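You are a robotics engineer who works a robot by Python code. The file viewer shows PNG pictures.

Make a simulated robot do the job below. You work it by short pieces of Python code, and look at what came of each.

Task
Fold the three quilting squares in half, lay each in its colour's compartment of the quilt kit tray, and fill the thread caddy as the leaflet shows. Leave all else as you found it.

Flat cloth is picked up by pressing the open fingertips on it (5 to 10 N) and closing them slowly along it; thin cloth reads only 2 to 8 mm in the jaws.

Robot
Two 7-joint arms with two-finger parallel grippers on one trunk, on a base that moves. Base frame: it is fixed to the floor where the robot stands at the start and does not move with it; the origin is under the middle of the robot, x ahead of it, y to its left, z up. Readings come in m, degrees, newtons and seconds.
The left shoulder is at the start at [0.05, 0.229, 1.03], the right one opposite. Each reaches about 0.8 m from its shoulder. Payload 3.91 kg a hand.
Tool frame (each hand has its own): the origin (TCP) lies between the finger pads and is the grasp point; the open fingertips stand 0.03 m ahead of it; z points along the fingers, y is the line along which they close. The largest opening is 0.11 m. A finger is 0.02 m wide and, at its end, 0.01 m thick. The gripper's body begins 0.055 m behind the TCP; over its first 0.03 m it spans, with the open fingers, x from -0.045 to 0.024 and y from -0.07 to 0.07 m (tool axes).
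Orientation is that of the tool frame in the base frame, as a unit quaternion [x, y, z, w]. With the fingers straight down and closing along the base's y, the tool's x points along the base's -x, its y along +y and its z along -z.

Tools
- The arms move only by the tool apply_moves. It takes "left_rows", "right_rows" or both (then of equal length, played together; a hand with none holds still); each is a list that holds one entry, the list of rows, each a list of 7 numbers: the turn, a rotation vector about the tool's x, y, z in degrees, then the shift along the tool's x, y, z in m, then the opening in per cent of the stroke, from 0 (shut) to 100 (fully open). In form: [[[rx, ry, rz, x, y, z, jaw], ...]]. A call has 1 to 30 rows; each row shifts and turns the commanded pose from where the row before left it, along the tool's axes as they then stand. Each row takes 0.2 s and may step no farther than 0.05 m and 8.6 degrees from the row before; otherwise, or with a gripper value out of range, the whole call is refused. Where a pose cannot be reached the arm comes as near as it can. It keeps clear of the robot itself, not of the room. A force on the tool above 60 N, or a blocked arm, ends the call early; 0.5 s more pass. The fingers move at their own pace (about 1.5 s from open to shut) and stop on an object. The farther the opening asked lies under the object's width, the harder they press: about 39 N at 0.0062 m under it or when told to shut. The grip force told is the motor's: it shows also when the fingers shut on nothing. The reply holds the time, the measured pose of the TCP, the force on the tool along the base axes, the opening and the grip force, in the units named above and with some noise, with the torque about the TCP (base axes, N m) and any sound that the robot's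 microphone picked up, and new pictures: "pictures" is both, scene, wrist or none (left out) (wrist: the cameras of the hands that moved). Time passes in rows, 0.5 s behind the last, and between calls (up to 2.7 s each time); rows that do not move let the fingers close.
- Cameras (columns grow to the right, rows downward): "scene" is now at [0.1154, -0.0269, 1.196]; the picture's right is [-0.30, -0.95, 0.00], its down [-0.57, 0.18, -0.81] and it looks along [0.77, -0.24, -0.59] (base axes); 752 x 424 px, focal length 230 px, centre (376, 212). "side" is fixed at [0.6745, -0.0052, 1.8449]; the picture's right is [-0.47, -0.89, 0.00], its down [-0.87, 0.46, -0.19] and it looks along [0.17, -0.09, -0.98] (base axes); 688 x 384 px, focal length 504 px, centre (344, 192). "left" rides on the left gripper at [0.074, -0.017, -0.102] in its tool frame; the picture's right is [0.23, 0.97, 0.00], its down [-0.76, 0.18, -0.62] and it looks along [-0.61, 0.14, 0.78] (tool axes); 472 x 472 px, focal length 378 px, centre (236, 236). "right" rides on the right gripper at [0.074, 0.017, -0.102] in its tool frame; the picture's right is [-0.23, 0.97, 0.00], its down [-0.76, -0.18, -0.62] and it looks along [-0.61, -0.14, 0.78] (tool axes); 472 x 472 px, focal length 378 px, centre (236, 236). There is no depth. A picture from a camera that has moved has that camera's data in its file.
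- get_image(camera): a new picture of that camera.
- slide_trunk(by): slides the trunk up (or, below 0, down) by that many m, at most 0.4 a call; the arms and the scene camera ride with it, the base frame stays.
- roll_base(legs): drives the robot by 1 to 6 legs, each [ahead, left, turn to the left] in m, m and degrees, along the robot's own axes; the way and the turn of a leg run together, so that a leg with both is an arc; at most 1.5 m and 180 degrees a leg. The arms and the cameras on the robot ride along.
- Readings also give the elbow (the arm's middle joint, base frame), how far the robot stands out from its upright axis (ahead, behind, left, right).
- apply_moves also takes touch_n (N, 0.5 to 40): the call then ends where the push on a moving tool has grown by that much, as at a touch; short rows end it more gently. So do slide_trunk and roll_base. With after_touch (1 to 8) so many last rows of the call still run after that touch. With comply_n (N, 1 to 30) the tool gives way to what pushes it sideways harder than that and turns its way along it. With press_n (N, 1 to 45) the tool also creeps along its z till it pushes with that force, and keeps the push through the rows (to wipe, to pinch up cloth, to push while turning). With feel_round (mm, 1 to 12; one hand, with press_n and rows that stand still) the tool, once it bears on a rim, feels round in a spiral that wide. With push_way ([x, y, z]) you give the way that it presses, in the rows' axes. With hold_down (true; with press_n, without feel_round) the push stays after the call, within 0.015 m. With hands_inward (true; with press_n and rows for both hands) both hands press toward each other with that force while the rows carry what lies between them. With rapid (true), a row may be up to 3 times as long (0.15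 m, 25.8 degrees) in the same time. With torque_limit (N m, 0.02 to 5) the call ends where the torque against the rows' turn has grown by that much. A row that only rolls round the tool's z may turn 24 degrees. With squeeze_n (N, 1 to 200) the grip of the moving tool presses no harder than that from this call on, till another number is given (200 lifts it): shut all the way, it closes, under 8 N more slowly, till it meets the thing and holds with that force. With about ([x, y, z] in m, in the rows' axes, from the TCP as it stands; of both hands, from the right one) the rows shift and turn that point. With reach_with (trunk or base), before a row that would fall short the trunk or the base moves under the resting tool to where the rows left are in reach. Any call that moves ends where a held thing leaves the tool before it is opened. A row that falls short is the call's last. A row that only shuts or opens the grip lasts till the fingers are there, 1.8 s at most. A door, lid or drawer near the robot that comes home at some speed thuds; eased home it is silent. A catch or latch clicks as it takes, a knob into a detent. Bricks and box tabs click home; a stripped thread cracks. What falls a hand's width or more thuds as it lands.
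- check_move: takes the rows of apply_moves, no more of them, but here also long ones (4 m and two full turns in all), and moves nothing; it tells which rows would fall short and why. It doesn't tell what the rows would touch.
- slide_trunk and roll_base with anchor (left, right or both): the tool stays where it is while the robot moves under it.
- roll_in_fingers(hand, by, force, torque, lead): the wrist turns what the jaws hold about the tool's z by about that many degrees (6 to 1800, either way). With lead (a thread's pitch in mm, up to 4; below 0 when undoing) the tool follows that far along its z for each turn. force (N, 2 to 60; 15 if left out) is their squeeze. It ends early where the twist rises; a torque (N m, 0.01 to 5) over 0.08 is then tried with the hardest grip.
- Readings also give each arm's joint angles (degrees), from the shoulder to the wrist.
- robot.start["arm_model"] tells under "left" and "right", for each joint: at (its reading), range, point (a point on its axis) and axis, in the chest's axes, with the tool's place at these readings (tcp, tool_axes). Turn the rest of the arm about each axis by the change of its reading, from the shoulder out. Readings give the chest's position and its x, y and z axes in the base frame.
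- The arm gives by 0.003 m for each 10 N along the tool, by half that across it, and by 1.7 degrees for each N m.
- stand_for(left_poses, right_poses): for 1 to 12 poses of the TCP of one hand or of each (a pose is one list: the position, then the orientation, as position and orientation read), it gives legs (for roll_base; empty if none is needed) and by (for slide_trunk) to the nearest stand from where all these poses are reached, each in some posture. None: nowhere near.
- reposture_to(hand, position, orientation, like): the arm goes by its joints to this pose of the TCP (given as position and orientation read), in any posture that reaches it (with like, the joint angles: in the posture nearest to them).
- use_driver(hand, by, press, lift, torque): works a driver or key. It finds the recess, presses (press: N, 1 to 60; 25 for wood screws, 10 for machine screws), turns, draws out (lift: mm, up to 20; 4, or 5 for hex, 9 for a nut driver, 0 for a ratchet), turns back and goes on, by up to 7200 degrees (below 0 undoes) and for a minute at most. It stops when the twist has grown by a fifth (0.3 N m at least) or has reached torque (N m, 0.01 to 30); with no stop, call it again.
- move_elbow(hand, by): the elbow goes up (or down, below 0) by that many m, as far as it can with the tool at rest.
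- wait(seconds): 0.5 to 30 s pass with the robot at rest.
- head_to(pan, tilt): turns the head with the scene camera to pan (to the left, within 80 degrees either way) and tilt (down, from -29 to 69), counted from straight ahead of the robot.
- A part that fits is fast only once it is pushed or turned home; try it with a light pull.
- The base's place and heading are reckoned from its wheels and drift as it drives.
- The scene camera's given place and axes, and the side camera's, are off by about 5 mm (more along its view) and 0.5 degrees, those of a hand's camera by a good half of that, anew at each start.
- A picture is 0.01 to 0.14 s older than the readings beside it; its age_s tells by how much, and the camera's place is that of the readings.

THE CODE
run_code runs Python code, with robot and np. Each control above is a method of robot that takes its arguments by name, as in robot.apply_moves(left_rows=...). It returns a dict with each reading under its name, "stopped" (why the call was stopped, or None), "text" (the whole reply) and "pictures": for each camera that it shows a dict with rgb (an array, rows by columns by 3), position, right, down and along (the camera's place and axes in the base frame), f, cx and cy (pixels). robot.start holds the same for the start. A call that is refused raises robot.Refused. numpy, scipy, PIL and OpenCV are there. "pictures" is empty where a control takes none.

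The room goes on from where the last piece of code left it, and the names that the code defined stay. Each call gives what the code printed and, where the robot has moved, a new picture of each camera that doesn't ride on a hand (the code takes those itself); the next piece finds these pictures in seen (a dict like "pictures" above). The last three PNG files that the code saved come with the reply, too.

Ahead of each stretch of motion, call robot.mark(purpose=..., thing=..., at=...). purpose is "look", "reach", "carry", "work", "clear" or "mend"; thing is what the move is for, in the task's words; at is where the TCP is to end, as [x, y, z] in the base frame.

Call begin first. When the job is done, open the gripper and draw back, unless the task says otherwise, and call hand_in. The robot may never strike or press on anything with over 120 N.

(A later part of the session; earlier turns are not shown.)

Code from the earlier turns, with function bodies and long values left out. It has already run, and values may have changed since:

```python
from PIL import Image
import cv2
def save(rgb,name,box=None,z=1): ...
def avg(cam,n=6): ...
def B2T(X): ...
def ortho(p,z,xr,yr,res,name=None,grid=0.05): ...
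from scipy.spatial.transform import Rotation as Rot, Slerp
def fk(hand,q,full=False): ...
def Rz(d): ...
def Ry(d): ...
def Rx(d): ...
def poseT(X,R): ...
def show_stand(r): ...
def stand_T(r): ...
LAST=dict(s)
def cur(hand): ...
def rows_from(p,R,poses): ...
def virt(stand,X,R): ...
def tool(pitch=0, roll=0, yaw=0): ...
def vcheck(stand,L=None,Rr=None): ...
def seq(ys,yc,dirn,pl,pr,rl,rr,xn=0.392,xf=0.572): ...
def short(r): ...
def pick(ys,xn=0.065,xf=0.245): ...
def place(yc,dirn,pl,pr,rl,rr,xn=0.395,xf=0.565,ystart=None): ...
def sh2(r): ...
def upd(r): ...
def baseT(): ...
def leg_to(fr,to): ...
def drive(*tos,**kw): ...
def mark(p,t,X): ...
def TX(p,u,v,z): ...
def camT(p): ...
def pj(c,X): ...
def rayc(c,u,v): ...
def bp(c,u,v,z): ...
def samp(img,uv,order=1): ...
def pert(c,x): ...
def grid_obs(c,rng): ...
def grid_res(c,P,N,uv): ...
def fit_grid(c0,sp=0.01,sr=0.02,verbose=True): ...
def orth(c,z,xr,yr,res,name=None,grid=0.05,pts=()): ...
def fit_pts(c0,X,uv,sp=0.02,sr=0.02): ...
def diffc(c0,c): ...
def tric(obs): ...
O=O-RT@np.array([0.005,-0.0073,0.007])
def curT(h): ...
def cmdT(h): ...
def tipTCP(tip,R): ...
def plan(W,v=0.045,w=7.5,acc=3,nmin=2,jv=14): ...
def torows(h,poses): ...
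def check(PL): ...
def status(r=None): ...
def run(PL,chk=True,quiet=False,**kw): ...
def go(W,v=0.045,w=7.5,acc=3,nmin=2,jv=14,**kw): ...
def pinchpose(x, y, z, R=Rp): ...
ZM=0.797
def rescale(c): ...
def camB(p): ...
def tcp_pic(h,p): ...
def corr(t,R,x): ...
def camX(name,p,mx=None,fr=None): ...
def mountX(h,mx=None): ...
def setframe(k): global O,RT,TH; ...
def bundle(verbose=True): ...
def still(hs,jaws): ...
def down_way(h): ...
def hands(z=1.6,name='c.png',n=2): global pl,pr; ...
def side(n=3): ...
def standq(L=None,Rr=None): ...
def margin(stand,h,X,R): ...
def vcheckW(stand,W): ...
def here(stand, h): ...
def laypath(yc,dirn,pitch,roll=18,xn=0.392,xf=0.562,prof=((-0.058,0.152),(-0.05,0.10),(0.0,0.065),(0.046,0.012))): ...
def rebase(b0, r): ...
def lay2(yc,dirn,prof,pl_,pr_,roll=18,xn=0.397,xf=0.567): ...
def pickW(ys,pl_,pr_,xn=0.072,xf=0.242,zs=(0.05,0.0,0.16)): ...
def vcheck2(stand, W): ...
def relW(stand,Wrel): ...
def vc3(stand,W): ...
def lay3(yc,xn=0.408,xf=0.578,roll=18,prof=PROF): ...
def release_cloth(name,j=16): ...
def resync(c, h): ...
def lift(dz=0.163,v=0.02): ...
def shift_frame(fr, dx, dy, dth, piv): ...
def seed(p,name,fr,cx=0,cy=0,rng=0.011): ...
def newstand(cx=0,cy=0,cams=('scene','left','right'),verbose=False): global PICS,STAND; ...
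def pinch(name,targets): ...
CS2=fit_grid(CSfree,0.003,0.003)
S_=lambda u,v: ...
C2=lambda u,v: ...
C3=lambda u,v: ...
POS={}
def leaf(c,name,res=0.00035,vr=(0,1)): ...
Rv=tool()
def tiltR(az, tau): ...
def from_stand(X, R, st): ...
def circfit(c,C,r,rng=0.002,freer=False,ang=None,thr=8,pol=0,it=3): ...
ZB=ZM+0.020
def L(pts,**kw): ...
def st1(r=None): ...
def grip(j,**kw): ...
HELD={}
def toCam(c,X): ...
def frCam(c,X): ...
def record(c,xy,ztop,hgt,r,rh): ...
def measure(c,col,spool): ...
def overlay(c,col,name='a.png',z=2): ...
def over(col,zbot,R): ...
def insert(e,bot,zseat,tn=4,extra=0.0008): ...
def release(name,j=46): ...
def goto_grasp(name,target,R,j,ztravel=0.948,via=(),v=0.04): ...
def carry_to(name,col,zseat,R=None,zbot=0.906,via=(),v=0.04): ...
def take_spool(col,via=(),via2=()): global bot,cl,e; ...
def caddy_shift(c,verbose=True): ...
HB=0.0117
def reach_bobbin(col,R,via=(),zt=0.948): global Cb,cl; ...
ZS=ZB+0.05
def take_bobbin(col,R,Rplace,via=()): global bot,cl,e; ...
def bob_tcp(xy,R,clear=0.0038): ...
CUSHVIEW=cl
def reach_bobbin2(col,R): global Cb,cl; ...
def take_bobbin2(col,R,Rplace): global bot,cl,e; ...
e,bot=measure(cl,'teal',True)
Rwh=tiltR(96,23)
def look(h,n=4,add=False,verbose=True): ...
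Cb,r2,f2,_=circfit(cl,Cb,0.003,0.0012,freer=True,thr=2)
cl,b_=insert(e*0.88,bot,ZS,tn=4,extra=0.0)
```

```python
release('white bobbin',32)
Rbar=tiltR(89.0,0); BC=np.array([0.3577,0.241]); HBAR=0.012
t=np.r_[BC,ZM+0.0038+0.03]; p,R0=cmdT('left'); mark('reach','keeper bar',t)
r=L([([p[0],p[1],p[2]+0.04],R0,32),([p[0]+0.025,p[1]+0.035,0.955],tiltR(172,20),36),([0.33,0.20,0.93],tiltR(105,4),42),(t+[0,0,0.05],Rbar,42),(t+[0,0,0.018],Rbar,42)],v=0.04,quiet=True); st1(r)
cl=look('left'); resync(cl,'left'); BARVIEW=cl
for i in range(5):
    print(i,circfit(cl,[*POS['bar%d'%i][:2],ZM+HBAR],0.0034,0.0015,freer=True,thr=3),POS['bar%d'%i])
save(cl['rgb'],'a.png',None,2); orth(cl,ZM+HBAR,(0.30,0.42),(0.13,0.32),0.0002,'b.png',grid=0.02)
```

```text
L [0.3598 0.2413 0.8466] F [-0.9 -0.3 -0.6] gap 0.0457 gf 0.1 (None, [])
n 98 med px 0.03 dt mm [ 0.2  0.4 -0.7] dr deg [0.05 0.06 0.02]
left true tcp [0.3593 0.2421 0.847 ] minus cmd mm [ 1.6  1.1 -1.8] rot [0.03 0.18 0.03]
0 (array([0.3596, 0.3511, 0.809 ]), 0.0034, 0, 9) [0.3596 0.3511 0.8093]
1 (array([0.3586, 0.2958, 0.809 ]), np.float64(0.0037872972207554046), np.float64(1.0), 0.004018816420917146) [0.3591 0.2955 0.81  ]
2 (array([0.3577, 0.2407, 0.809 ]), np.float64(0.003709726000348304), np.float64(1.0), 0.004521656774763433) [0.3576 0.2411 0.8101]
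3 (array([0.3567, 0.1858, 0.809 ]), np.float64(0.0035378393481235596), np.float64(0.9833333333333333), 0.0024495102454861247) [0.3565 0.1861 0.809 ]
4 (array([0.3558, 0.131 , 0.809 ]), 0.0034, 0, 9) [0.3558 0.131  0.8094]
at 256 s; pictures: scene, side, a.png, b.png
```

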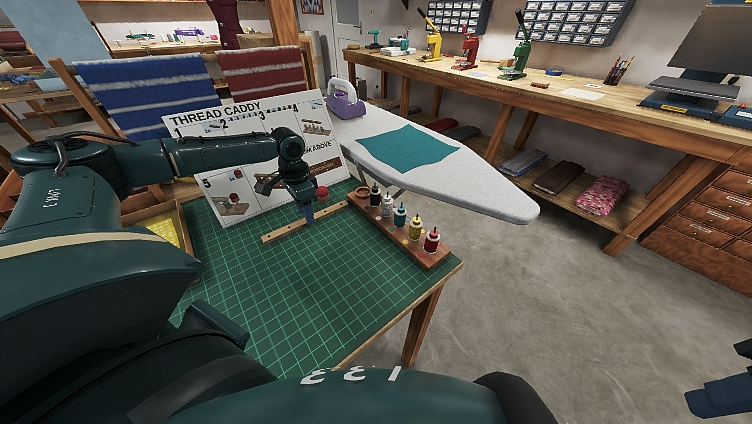

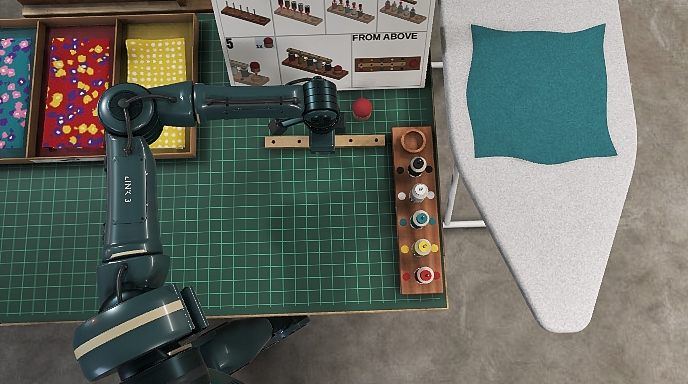

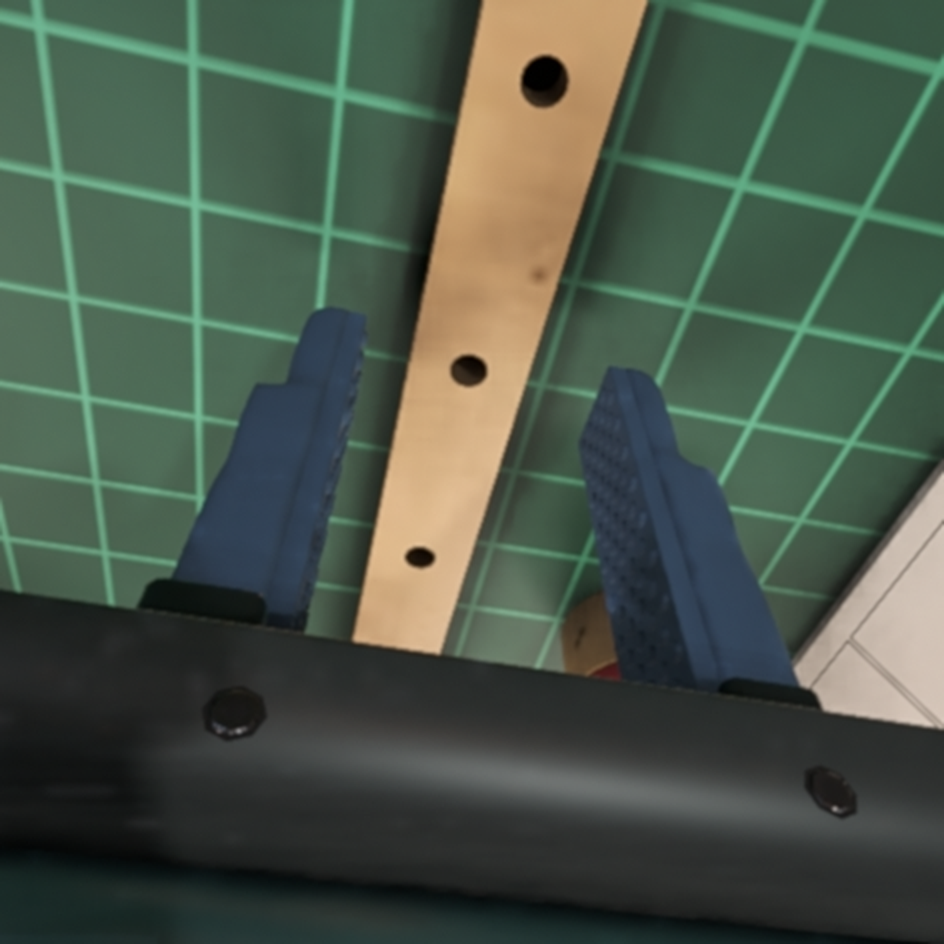

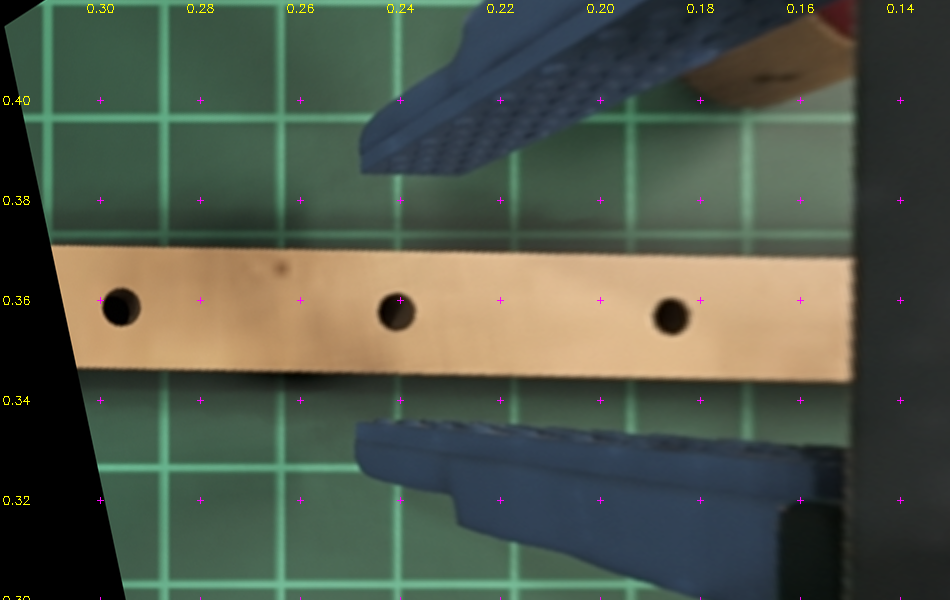

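```python
PIN={k:np.array([x,y]) for k,x,y in (('red',0.0661,0.05415),('yellow',0.1213,0.05415),('teal',0.1763,0.0543),('white',0.2314,0.0544),('black',0.2863,0.0545))}
t=np.array([0.3574,0.2407,ZM+0.0036+0.03])
r=L([(t,Rbar,42)],v=0.01,acc=1,quiet=True); st1(r)
grip(0,squeeze_n=25); assert 0.02<LAST['left_finger_gap']<0.027
cl=look('left'); resync(cl,'left')
H3=[]
for xy in ((0.3586,0.2958),(0.3577,0.2407),(0.3567,0.1858)):
    C,r_,f,_=circfit(cl,[*xy,ZM+HBAR],0.0037,0.0018,freer=True,thr=3); print(C,r_,f); H3.append(C); assert f>0.6
BAR=[toCam(cl,C) for C in H3]
record(cl,H3[1][:2],ZM+HBAR,HBAR,0.0037,0.0037)
ang=np.degrees(np.arctan2(*(H3[0]-H3[2])[[1,0]])); print('bar azimuth',ang)
p0,R0=cmdT('left'); turn=180.08-ang; R1=Rz(turn)@R0; p1=over('teal',0.907,R1)
mark('carry','keeper bar',over('teal',ZS+HB,R1))
r=L([(p0+[-0.003,0,0.05],R0,0),([0.335,0.225,0.94],Rz(turn*0.12)@R0,0),([0.25,0.15,0.956],Rz(turn*0.6)@R0,0),(p1+[0.004,0.008,0.012],R1,0),(p1,R1,0)],v=0.035,w=6,quiet=True); st1(r)
def barmeasure(c):
    Q=[]
    for b in BAR:
        X=frCam(c,b); C,r_,f,_=circfit(c,X,0.0037,0.0018,freer=True,thr=3); print(' pred',X,'seen d',((C-X)*1e3).round(2)[:2],round(r_,4),round(f,2)); Q.append(C if f>0.7 else X)
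    Q=np.array(Q); d=caddy_shift(c); sh=np.median(d[:,2:],0) if len(d) else np.zeros(2)
    a=np.degrees(np.arctan2(*(Q[2]-Q[0])[[1,0]])); e=PIN['teal']+sh-Q.mean(0)[:2]
    print('centre',Q.mean(0),'needed mm',(e*1e3).round(2),'yaw needed',round(0.09-a,3),'pitch',round(np.degrees((Q[2,2]-Q[0,2])/0.11),2))
    return e,0.09-a,Q
cl=look('left'); e,dyaw,Q=barmeasure(cl); save(cl['rgb'],'a.png',None,2)
cs=side(6); orth(cs,Q[1,2],(0.02,0.34),(0.0,0.12),0.0003,'b.png',grid=0.02,pts=[(*p,0.0037) for p in PIN.values()])
```

```text
L [0.3564 0.2391 0.8314] F [0.6 0.4 0.4] gap 0.0457 gf 0.1 (None, [])
L [0.3564 0.2391 0.8313] F [ 1.1  0.5 -0.1] gap 0.0233 gf 23.2 (None, [])
n 97 med px 0.03 dt mm [-0.9 -0.2 -0.9] dr deg [-0.04  0.04 -0.01]
left true tcp [0.3574 0.2401 0.8316] minus cmd mm [ 0.  -0.6  1. ] rot [0.02 0.12 0.15]
[0.3587 0.2958 0.809 ] 0.0038199874478872598 1.0
[0.3577 0.2407 0.809 ] 0.0037614517194725977 1.0
[0.3568 0.1858 0.809 ] 0.003554637725656056 1.0
rim [0.3577 0.2407 0.809 ] 1.0 hole [0.3577 0.2407 0.809 ] 1.0
bottom in tool [0.0006 0.0003 0.0346]
bar azimuth 89.01500651589741
L [0.1767 0.0518 0.9398] F [ 0.4 -0.2 -0.9] gap 0.0233 gf 22.2 (None, [])
n 204 med px 0.01 dt mm [-0.1  0.1  2.1] dr deg [-0.06  0.03 -0.04]
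left true tcp [0.1767 0.0532 0.9417] minus cmd mm [-0.3 -0.8  0. ] rot [ 0.15 -0.04 -0.1 ]
 pred [0.121  0.0537 0.919 ] seen d [-0.01 -0.04] 0.0039 1.0
 pred [0.1761 0.0535 0.919 ] seen d [0.01 0.08] 0.0038 1.0
 pred [0.231  0.0534 0.9191] seen d [0.   0.01] 0.0036 1.0
dots [[0.18, 0.02, -0.0, 0.2]]
centre [0.176  0.0536 0.919 ] needed mm [0.26 0.9 ] yaw needed 0.228 pitch 0.06
at 262 s; pictures: scene, side, a.png, b.png
```

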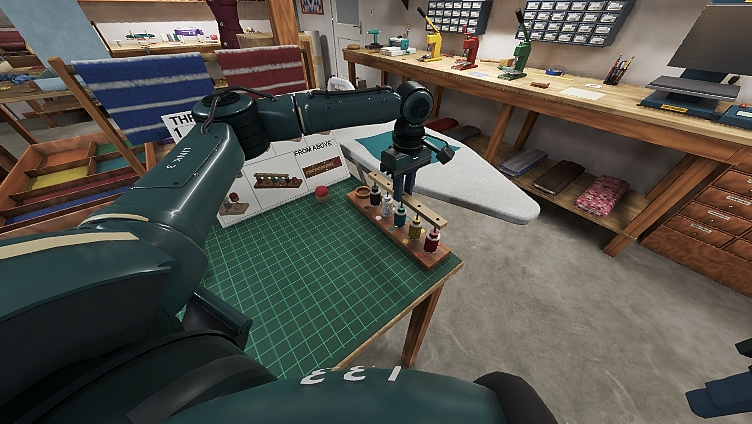

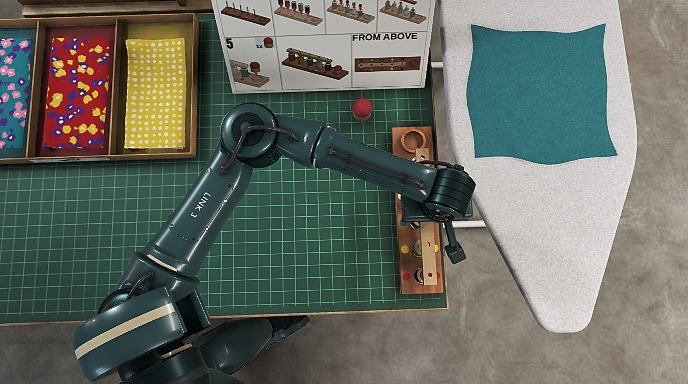

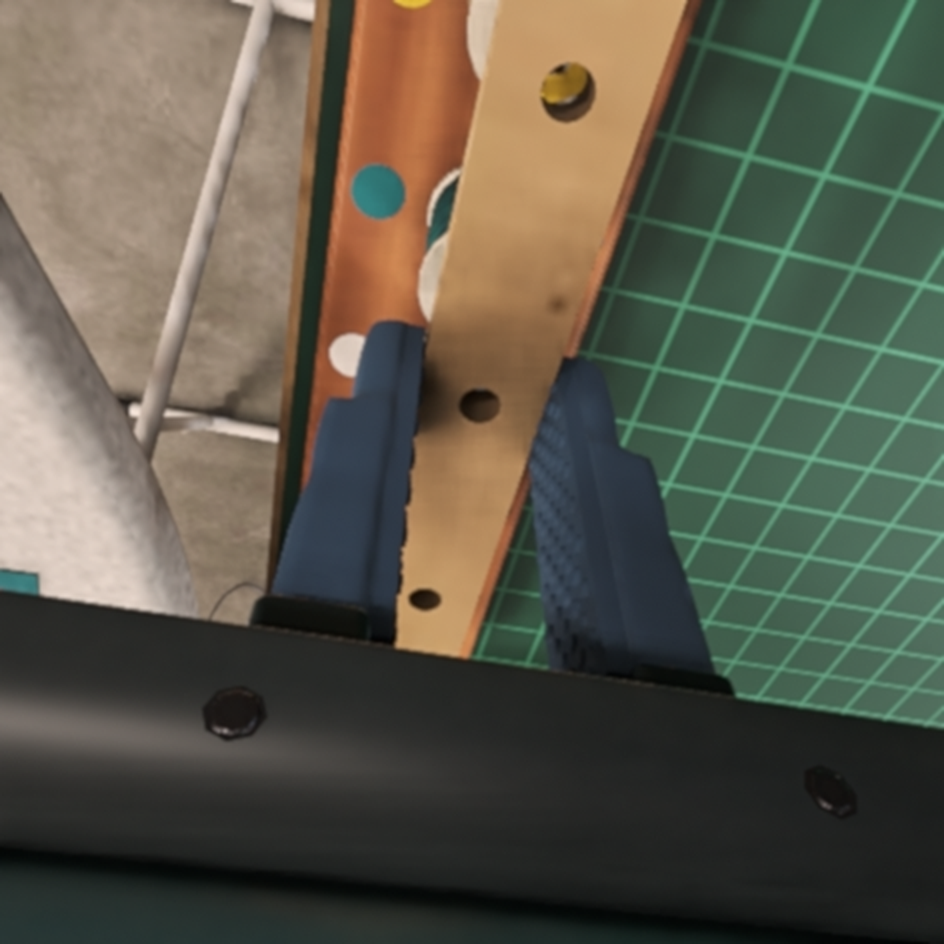

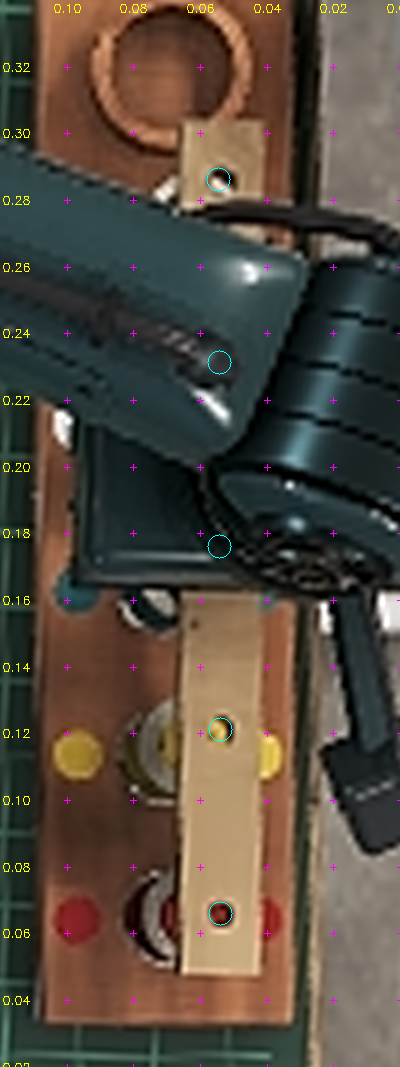

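```python
p,R=cmdT('left'); R2=Rz(0.2)@R; q=p+[0.0002,0.0007,0]; bz=Q[1,2]-HBAR; dz=ZS+HB-0.0005-bz
r=run({'left':[(q+[0,0,-0.004],R2,0),(q+[0,0,dz/2-0.002],R2,0),(q+[0,0,dz],R2,0)]},touch_n=4,quiet=True); st1(r)
cl=look('left'); resync(cl,'left'); e,dyaw,Q=barmeasure(cl); print('bar bottom over seat mm',(Q[1,2]-HBAR-ZS-HB)*1e3); save(cl['rgb'],'a.png',None,2)
save(avg('scene',4)['rgb'],'b.png',(335,150,475,280),8)
```

```text
L [0.177  0.0542 0.9124] F [0.1 0.5 0.3] gap 0.0233 gf 22.3 ("stopped in row 3 (left hand): the force on the tool changed by as much as was asked; the commanded pose now lies on the row's line, as far along as the tool got", ["stopped in row 3 (left hand): the force on the tool changed by as much as was asked; the commanded pose now lies on the row's line, as far along as the tool got"])
n 159 med px 0.02 dt mm [-1.5 -0.5  0.2] dr deg [ 0.02 -0.01  0.05]
left true tcp [0.1768 0.0552 0.9134] minus cmd mm [-0.2  1.   1. ] rot [0.12 0.07 0.03]
 pred [0.1212 0.0553 0.8907] seen d [ 0.02 -0.05] 0.0039 1.0
 pred [0.1762 0.0555 0.8908] seen d [ 0.05 -0.09] 0.0039 0.95
 pred [0.2311 0.0557 0.8909] seen d [ 0.05 -0.15] 0.0037 0.82
dots [[0.18, 0.02, -0.1, 0.1]]
centre [0.1762 0.0554 0.8908] needed mm [ 0.03 -0.99] yaw needed -0.104 pitch 0.09
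bar bottom over seat mm 0.11858626787157774
at 264 s; pictures: scene, side, a.png, b.png
```

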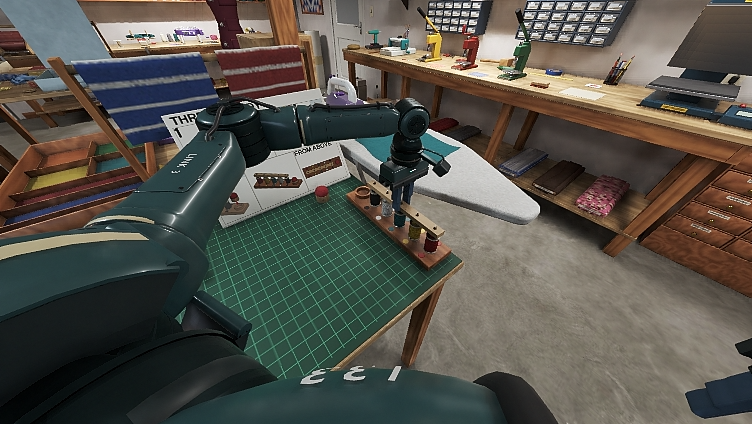

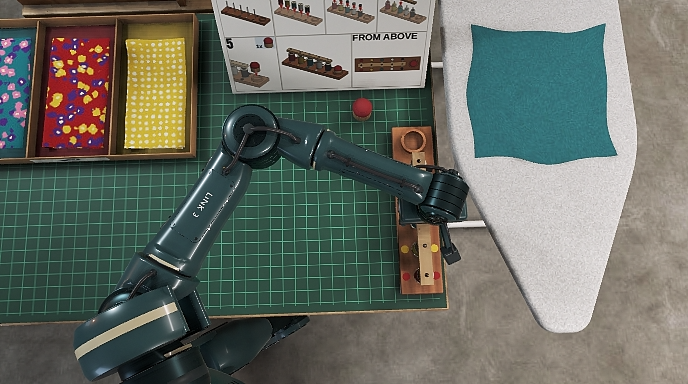

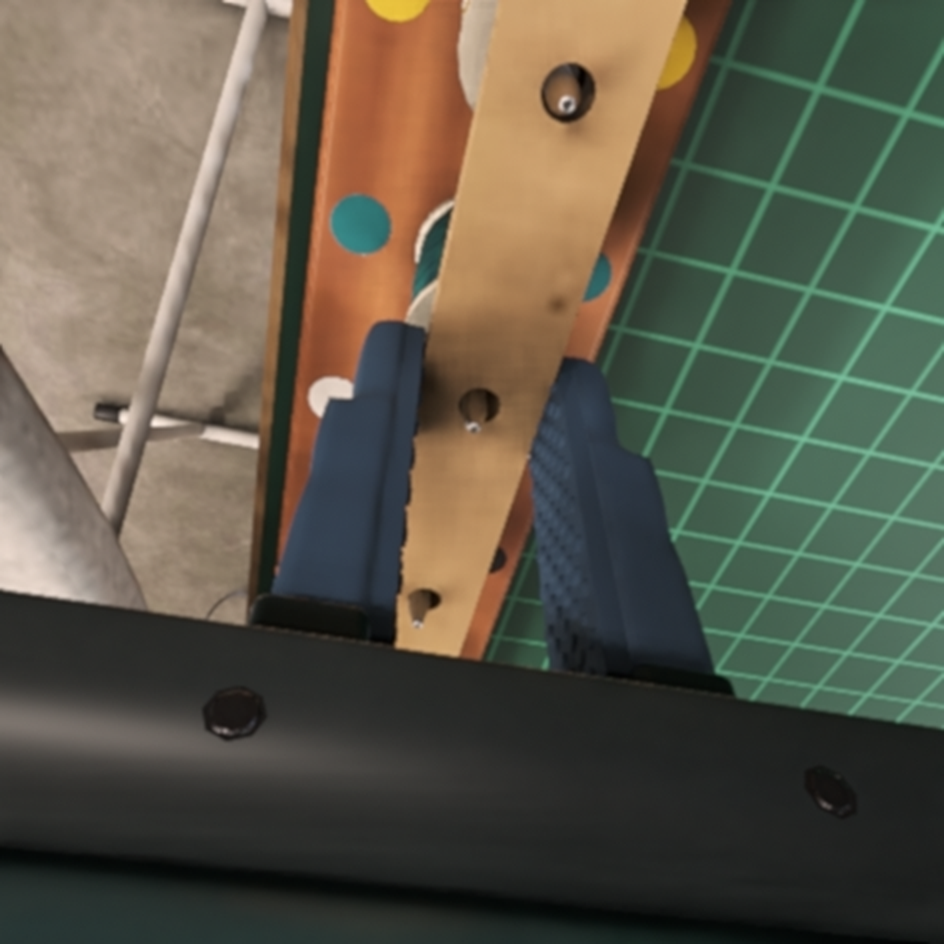

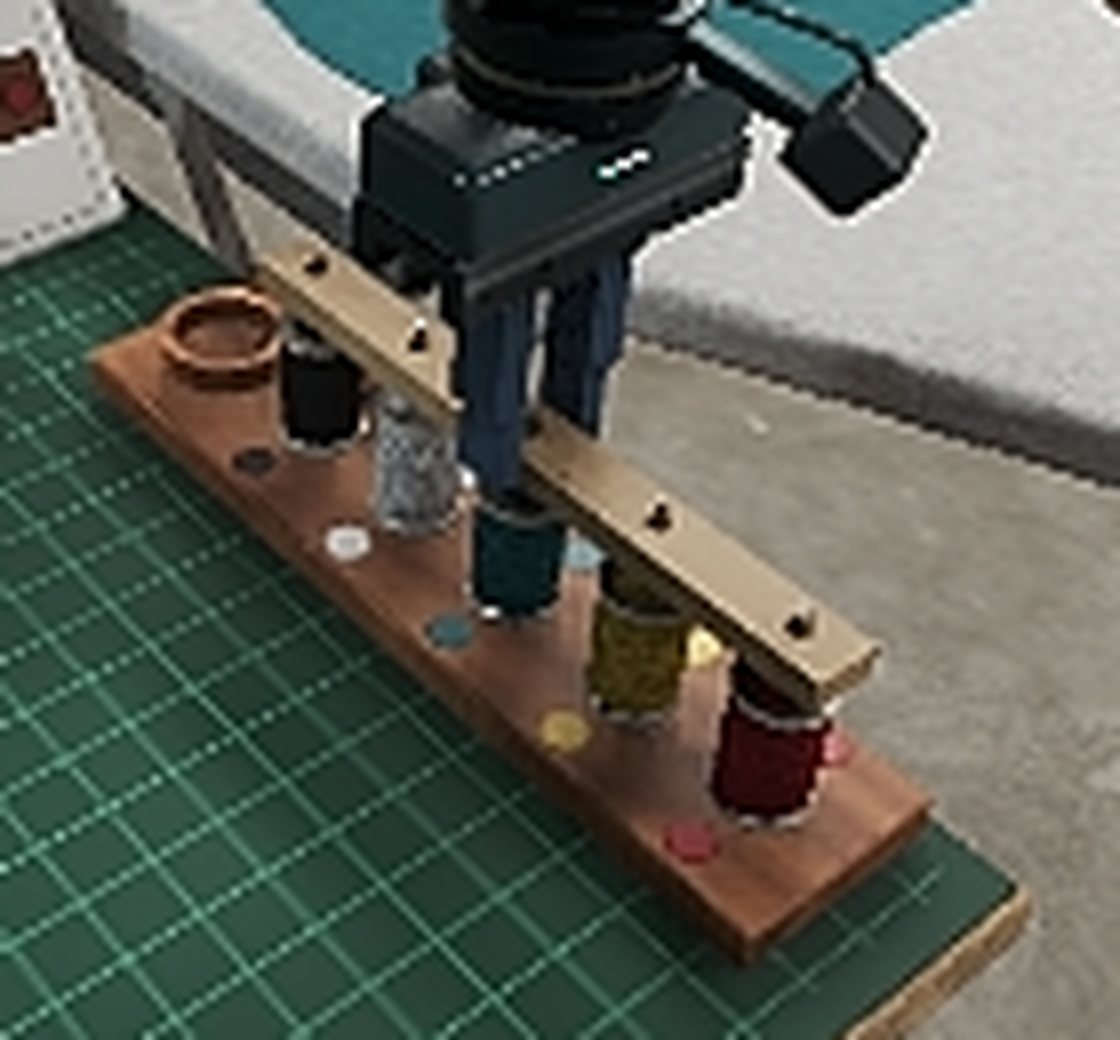

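```python
c=CUSHVIEW; az=np.degrees(np.arctan2(*(c['t']-POS['cush'])[[1,0]]))
print('base',circfit(c,[0.4224,0.16,ZM],0.019,0.003,freer=True,ang=az+np.arange(-80,81,4),thr=4))
for h in (0.026,0.03,0.034,0.038): print(h,circfit(CS2,[0.4224,0.16,ZM+h],0.021,0.003,freer=True,ang=np.arange(-110,111,5)))
for h in (0.030,0.032):
    print('cup',h,circfit(CS2,[0.3466,0.0547,ZM+h],0.0205,0.002,freer=True), circfit(c,[0.3466,0.0547,ZM+h],0.0205,0.002,freer=True,ang=np.arange(-50,51,3)),circfit(c,[0.3466,0.0547,ZM+h],0.0255,0.002,freer=True,ang=np.arange(-50,51,3)))
sc4=fit_grid(camX('scene',avg('scene',8)),0.003,0.003)
im=cv2.resize(sc4['rgb'],None,fx=14,fy=14,interpolation=cv2.INTER_CUBIC)
for h in np.arange(0,0.0601,0.01):
    q=pj(sc4,[0.4224,0.16,ZM+h])*14; cv2.circle(im,(int(q[0]),int(q[1])),3,(0,255,255),-1)
Image.fromarray(im).crop((300*14,170*14,385*14,215*14)).save('a.png')
```

```text
base (array([0.4236, 0.1603, 0.797 ]), np.float64(0.020312216023426814), np.float64(0.8780487804878049), 0.07135069192154564)
0.026 (array([0.4236, 0.1602, 0.823 ]), np.float64(0.023021526942586627), np.float64(0.35555555555555557), 0.5070656096798667)
0.03 (array([0.4224, 0.1601, 0.827 ]), np.float64(0.02293576010943467), np.float64(0.3333333333333333), 0.46351708163250294)
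0.034 (array([0.4226, 0.159 , 0.831 ]), np.float64(0.020852549474256354), np.float64(0.4444444444444444), 0.3645062747208022)
0.038 (array([0.4207, 0.1602, 0.835 ]), np.float64(0.021793617270693802), np.float64(0.4), 0.6124118425180763)
cup 0.03 (array([0.3468, 0.0544, 0.827 ]), np.float64(0.020761015343255158), np.float64(0.6166666666666667), 0.20842152252687104) (array([0.3463, 0.0544, 0.827 ]), np.float64(0.021154124601279953), np.float64(0.6764705882352942), 0.026584665439446237) (array([0.3462, 0.0543, 0.827 ]), np.float64(0.02644155241838983), np.float64(0.8529411764705882), 0.034582313493226186)
cup 0.032 (array([0.3462, 0.0547, 0.829 ]), np.float64(0.020729189301350745), np.float64(0.6333333333333333), 0.1955419470918863) (array([0.3462, 0.0546, 0.829 ]), np.float64(0.020913752238897895), np.float64(0.6764705882352942), 0.033637225076044164) (array([0.3462, 0.0546, 0.829 ]), np.float64(0.0259785168736521), np.float64(0.8529411764705882), 0.029062862470150694)
n 1075 med px 0.05 dt mm [-0.8  0.9  0. ] dr deg [-0.   -0.01 -0.02]
at 264 s; pictures: a.png
```

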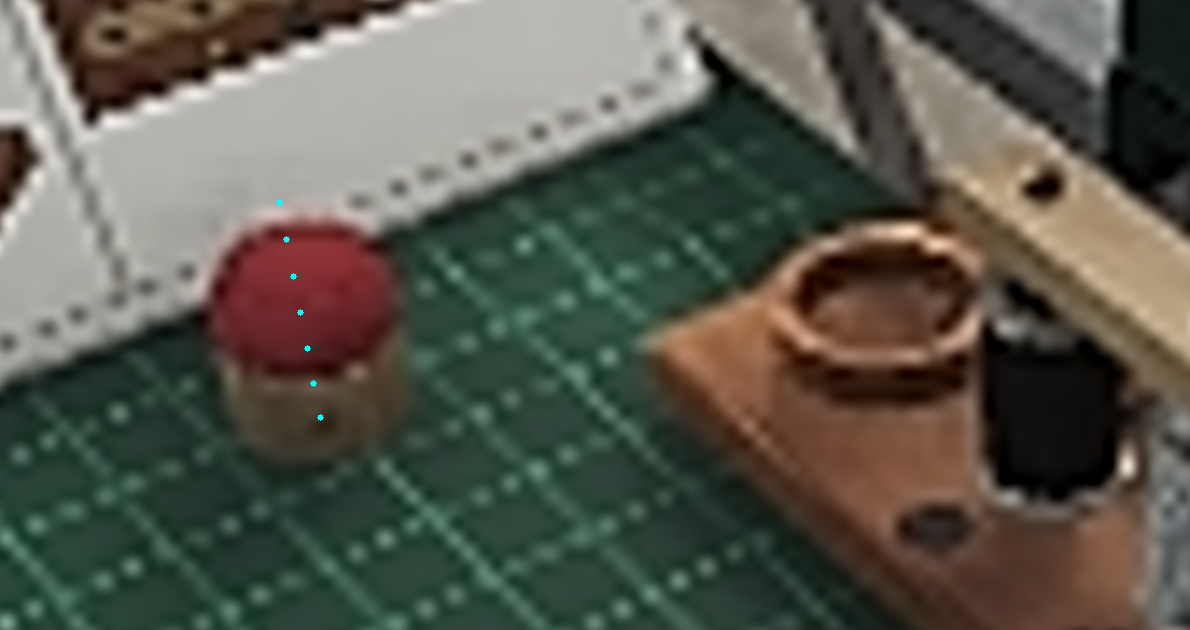

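```python
release('keeper bar',40)
CU=np.array([0.4235,0.1603]); t=np.r_[CU,ZM+0.0185+0.03]
goto_grasp('pincushion',t+[0,0,0.0],Rv,56,ztravel=0.958)
cl=look('left'); resync(cl,'left'); save(cl['rgb'],'a.png',None,2)
az=np.degrees(np.arctan2(*(cl['t'][:2]-CU)[[1,0]]))
print(circfit(cl,[*CU,ZM],0.020,0.002,freer=True,ang=az+np.arange(-72,73,3),thr=4)); print(circfit(cl,[*CU,ZM],0.020,0.002,ang=az+np.arange(-72,73,3),thr=4))
cs=side(6); print([circfit(cs,[*PIN[k]+[0,s_],ZB],0.008,0.002,freer=True)[0]-[*PIN[k]+[0,s_],ZB] for k in ('red','yellow','teal') for s_ in (0.0301,)])
```

```text
L [0.4264 0.1588 0.8438] F [ 0.6 -0.6  1.3] gap 0.0614 gf 0.2 (None, [])
n 83 med px 0.03 dt mm [-0.8 -1.   0.2] dr deg [0.03 0.04 0.07]
left true tcp [0.4255 0.1586 0.8454] minus cmd mm [ 2.  -1.7 -0.1] rot [ 0.06  0.14 -0.06]
(array([0.4235, 0.1593, 0.797 ]), np.float64(0.020282669223480015), np.float64(1.0), 0.02050767651556179)
(array([0.4232, 0.1592, 0.797 ]), 0.02, np.float64(1.0), 0.015290744018441743)
[array([-0.0001,  0.0002,  0.    ]), array([-0.0001, -0.0001,  0.    ]), array([-0.0004,  0.0003,  0.    ])]
at 268 s; pictures: scene, side, a.png
```

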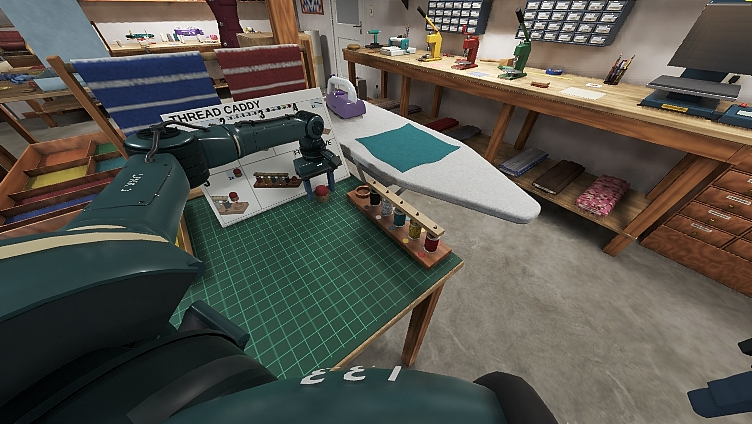

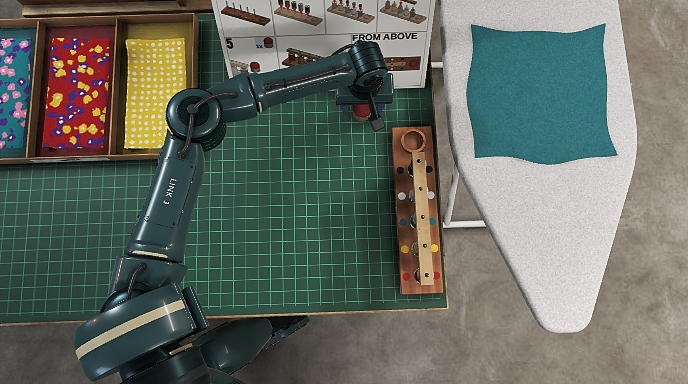

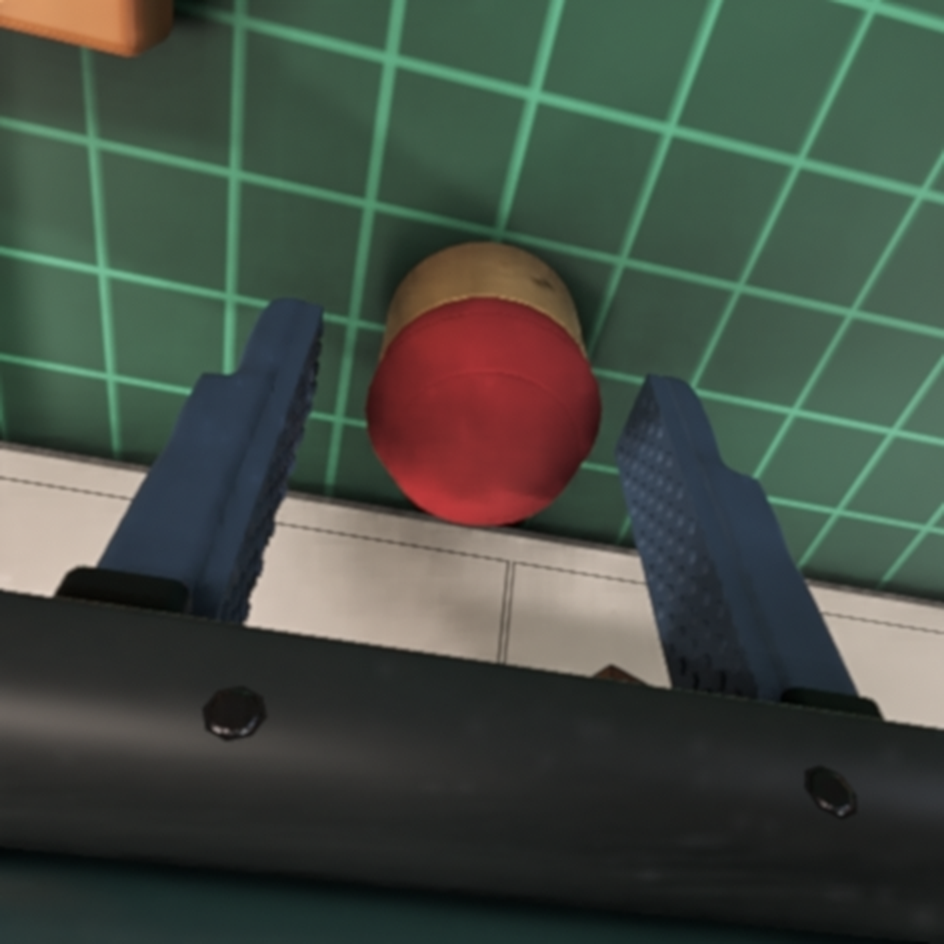

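```python
grip(0,squeeze_n=18); assert 0.035<LAST['left_finger_gap']<0.045
cl=look('left'); resync(cl,'left')
def foot(c,X):
    az=np.degrees(np.arctan2(*(c['t']-X)[[1,0]])); return circfit(c,X,0.0202,0.0015,ang=az+np.arange(-66,67,3),thr=3)
C,_,f,_=foot(cl,np.array([0.4234,0.159,ZM])); print(C,f); assert f>0.7
HELD.update(top=toCam(cl,C+[0,0,0.025]),bot=toCam(cl,C),r=0.0202,off=cl['Rt'].T@(C-cl['tcp'])); print(HELD['off'])
CUP=np.array([0.3463,0.0545]); p0,R0=cmdT('left'); p1=np.r_[CUP,ZM+0.032+0.007]-R0@HELD['off']
mark('carry','pincushion',np.r_[CUP,ZB]-R0@HELD['off'])
r=L([(p0+[0,0,0.04],R0,0),([0.40,0.135,p1[2]+0.028],R0,0),(p1+[0.003,0.005,0.016],R0,0),(p1,R0,0)],v=0.03,quiet=True); st1(r)
cl=look('left'); bot=frCam(cl,HELD['bot']); print('pred',bot,'seen',foot(cl,bot),'needed',(CUP-bot[:2])*1e3); caddy_shift(cl)
im=cv2.resize(cl['rgb'],None,fx=2,fy=2,interpolation=cv2.INTER_CUBIC); a=np.radians(np.arange(0,360,8)); D=np.stack([np.cos(a),np.sin(a),0*a],1)
for X,rr,colr in ((bot,0.0202,(255,0,255)),(np.r_[CUP,ZM+0.032],0.021,(0,255,255)),(np.r_[CUP,ZM+0.032],0.026,(0,255,0))):
    for q in pj(cl,X+rr*D): cv2.circle(im,tuple((q*2-0.5).round().astype(int).tolist()),1,colr,-1)
Image.fromarray(im).save('a.png')
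```

```text
L [0.4264 0.1586 0.844 ] F [-0.6 -0.7  0.7] gap 0.0405 gf 15.4 (None, [])
n 87 med px 0.03 dt mm [-0.7 -0.9  0.1] dr deg [0.02 0.04 0.05]
left true tcp [0.4256 0.1586 0.8457] minus cmd mm [ 0.1 -0.   0.3] rot [ 0.03  0.12 -0.02]
[0.4235 0.1592 0.797 ] 1.0
[0.002  0.0005 0.0487]
L [0.3466 0.0518 0.8808] F [-0.1  2.   0.2] gap 0.0405 gf 15.3 (None, [])
n 98 med px 0.02 dt mm [-0.1 -0.1  0.7] dr deg [-0.01  0.13 -0.02]
left true tcp [0.3465 0.0539 0.8833] minus cmd mm [-1.8 -0.1 -1.4] rot [ 0.08  0.08 -0.  ]
pred [0.3445 0.0545 0.8346] seen (array([0.3445, 0.0545, 0.8346]), 0.0202, np.float64(0.6888888888888889), 0.08684344741804498) needed [1.8262 0.009 ]
dots []
at 272 s; pictures: scene, side, a.png
```

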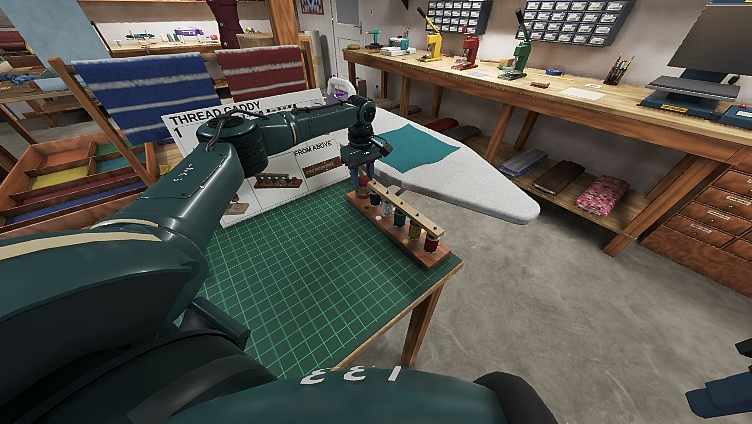

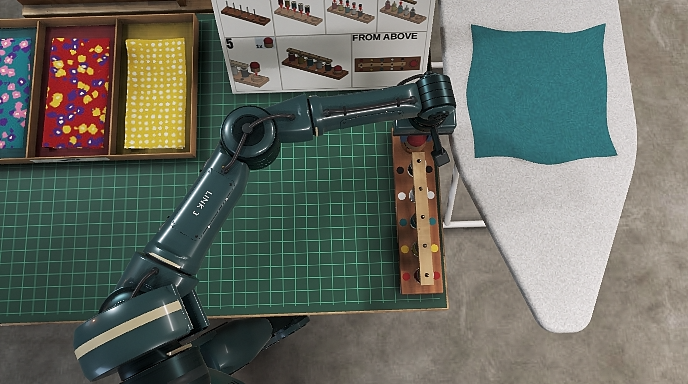

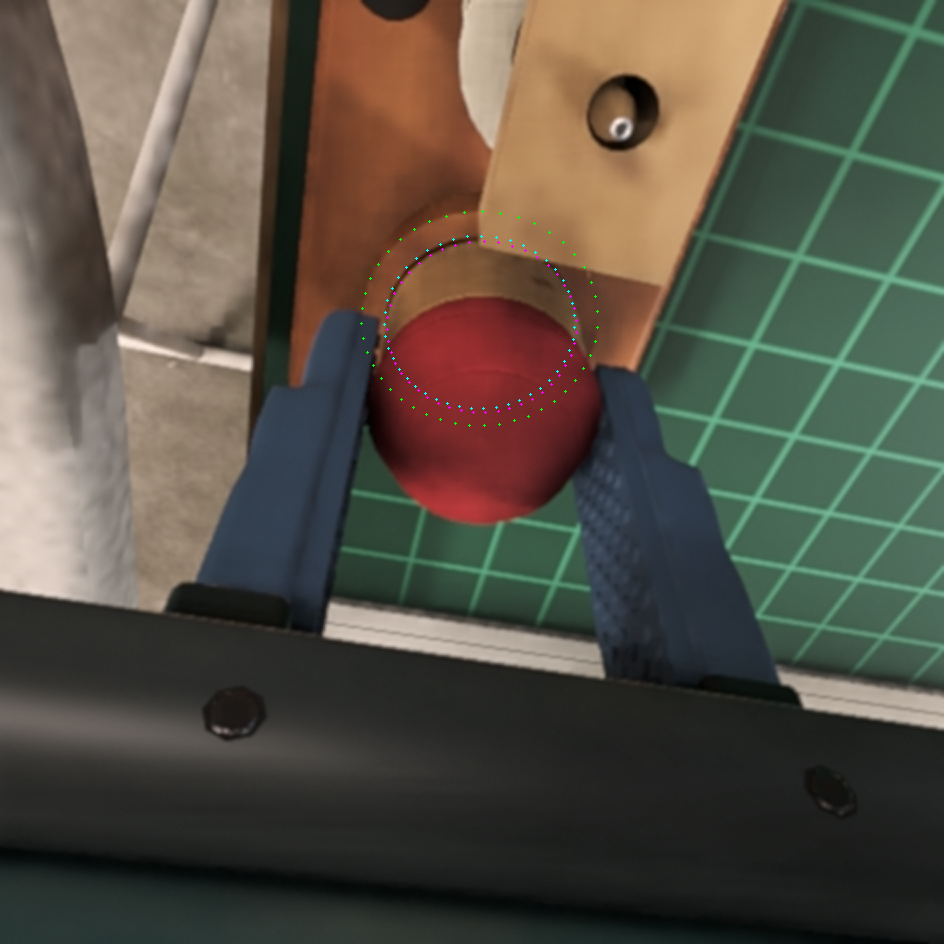

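```python
p,R=cmdT('left'); q=p+[0.0017,0.0001,0]; dz=ZB-0.0005-bot[2]
r=run({'left':[(q+[0,0,-0.0015],R,0),(q+[0,0,-0.003],R,0),(q+[0,0,dz/2],R,0),(q+[0,0,dz],R,0)]},touch_n=4,quiet=True); st1(r)
cl=look('left'); resync(cl,'left'); bot=frCam(cl,HELD['bot']); print(bot,(bot[2]-ZB)*1e3,(CUP-bot[:2])*1e3); save(cl['rgb'],'a.png',None,2)
```

```text
L [0.3482 0.0538 0.8648] F [ 0.1  0.  -0.7] gap 0.0405 gf 15.2 (None, [])
n 92 med px 0.02 dt mm [-0.1 -0.1  0.2] dr deg [-0.02  0.05  0.03]
left true tcp [0.3493 0.0543 0.8662] minus cmd mm [-0.7  0.2 -0.4] rot [ 0.11  0.11 -0.02]
[0.3472 0.0549 0.8175] 0.4882091131436228 [-0.9275 -0.4127]
at 274 s; pictures: scene, side, a.png
```

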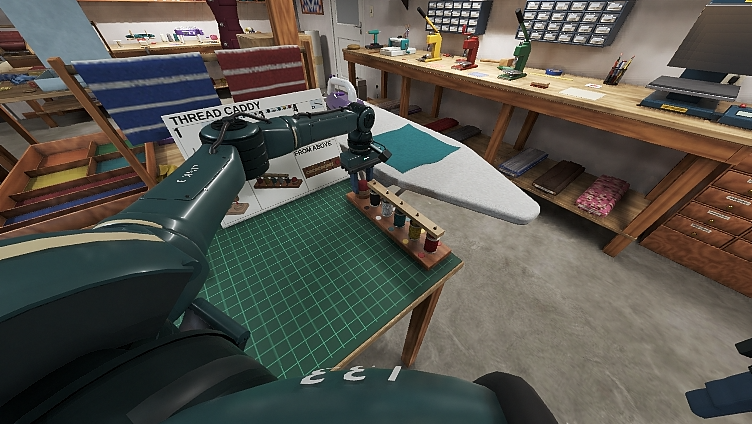

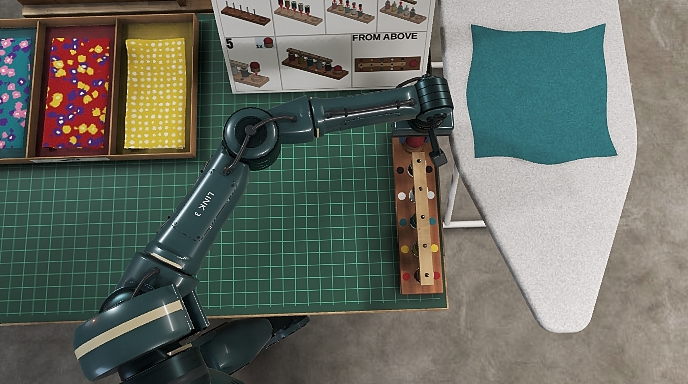

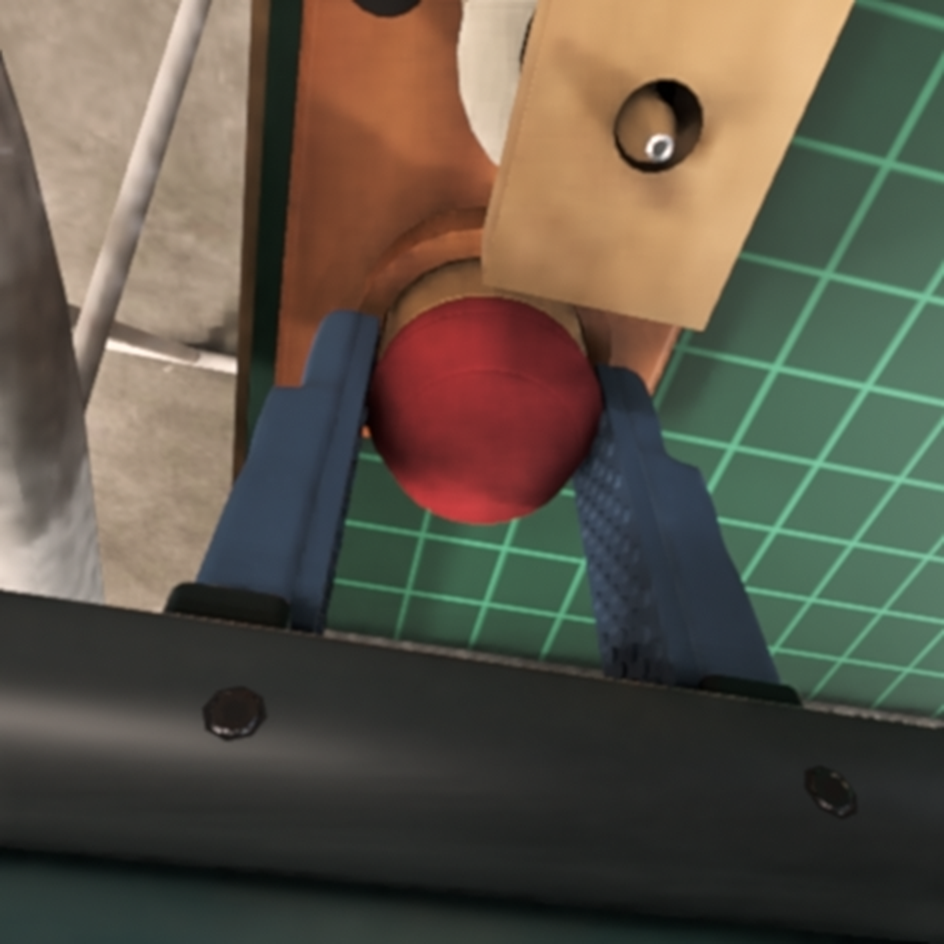

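```python
p,R=cmdT('left')
r=run({'left':[(p+[-0.0003,0,-0.001*k],R,0) for k in (1,2,3)]},touch_n=3,quiet=True); st1(r)
cl=look('left'); resync(cl,'left'); bot=frCam(cl,HELD['bot']); print(bot,(bot[2]-ZB)*1e3,(CUP-bot[:2])*1e3)
```

```text
L [0.3479 0.0538 0.8645] F [0.7 0.4 0.1] gap 0.0405 gf 15.5 ("stopped in row 3 (left hand): the force on the tool changed by as much as was asked; the commanded pose now lies on the row's line, as far along as the tool got", ["stopped in row 3 (left hand): the force on the tool changed by as much as was asked; the commanded pose now lies on the row's line, as far along as the tool got"])
n 92 med px 0.02 dt mm [-0.4 -0.   0. ] dr deg [0.   0.02 0.01]
left true tcp [0.3488 0.0542 0.8657] minus cmd mm [0.9 0.4 1.2] rot [0.08 0.   0.  ]
[0.3467 0.0548 0.817 ] 0.012483696971155034 [-0.4385 -0.2526]
at 275 s; pictures: scene, side
```

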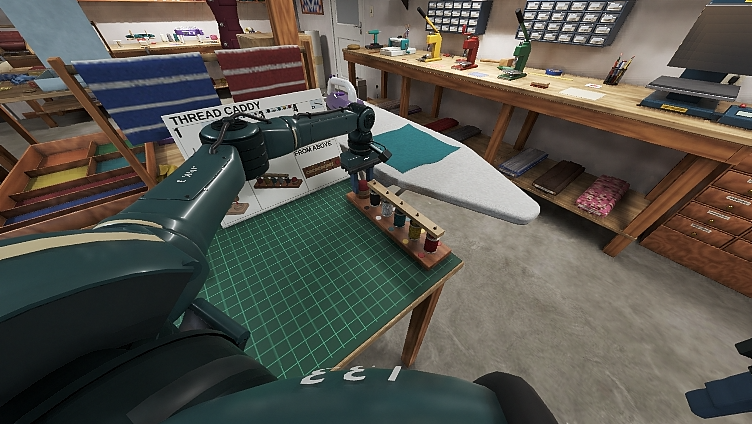

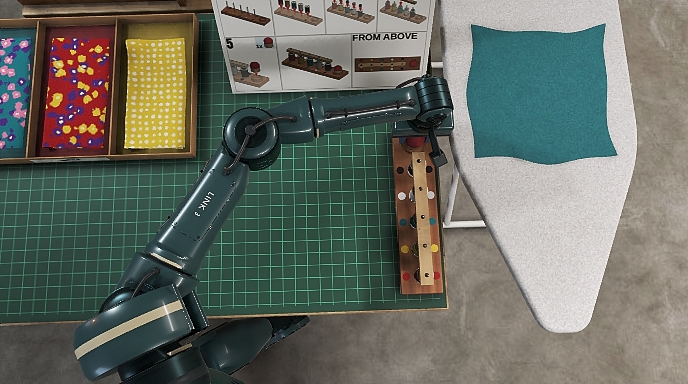

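```python
release('pincushion',58)
p,R=cmdT('left'); fin=np.array([0.18,0.26,0.99]); mark('clear','thread caddy',fin)
r=L([(p+[0,0,0.07],R,58),([0.33,0.09,0.975],R,66),(fin,tiltR(105,22),100)],v=0.04,quiet=True); st1(r)
cl=look('left'); save(cl['rgb'],'a.png',None,2.2)
cs=side(6); save(cs['rgb'],'b.png',None,2)
sc4=fit_grid(camX('scene',avg('scene',8)),0.003,0.003); save(sc4['rgb'],'c.png',(150,60,480,290),4.5)
status()
```

```text
L [0.1803 0.2609 0.9904] F [-0.5  0.1  1.2] gap 0.1099 gf 0.0 (None, [])
n 336 med px 0.02 dt mm [-0.3 -0.4  0.4] dr deg [-0.02  0.01 -0.02]
left true tcp [0.1804 0.2613 0.9901] minus cmd mm [0.4 1.3 0.1] rot [-0.11 -0.08 -0.06]
n 1018 med px 0.05 dt mm [-0.9  0.8  0. ] dr deg [-0.01 -0.03 -0.02]
left [0.1803 0.2609 0.9904] F [-0.5  0.1  1.2] gap 0.1099 gf 0.0 err [0.3 0.9 0.4] mm 0.1 deg
right [-0.3366  0.0728  0.9777] F [-0.4 -0.8  0.1] gap 0.0524 gf 0.0
at 279 s; pictures: scene, side, a.png, b.png, c.png
```

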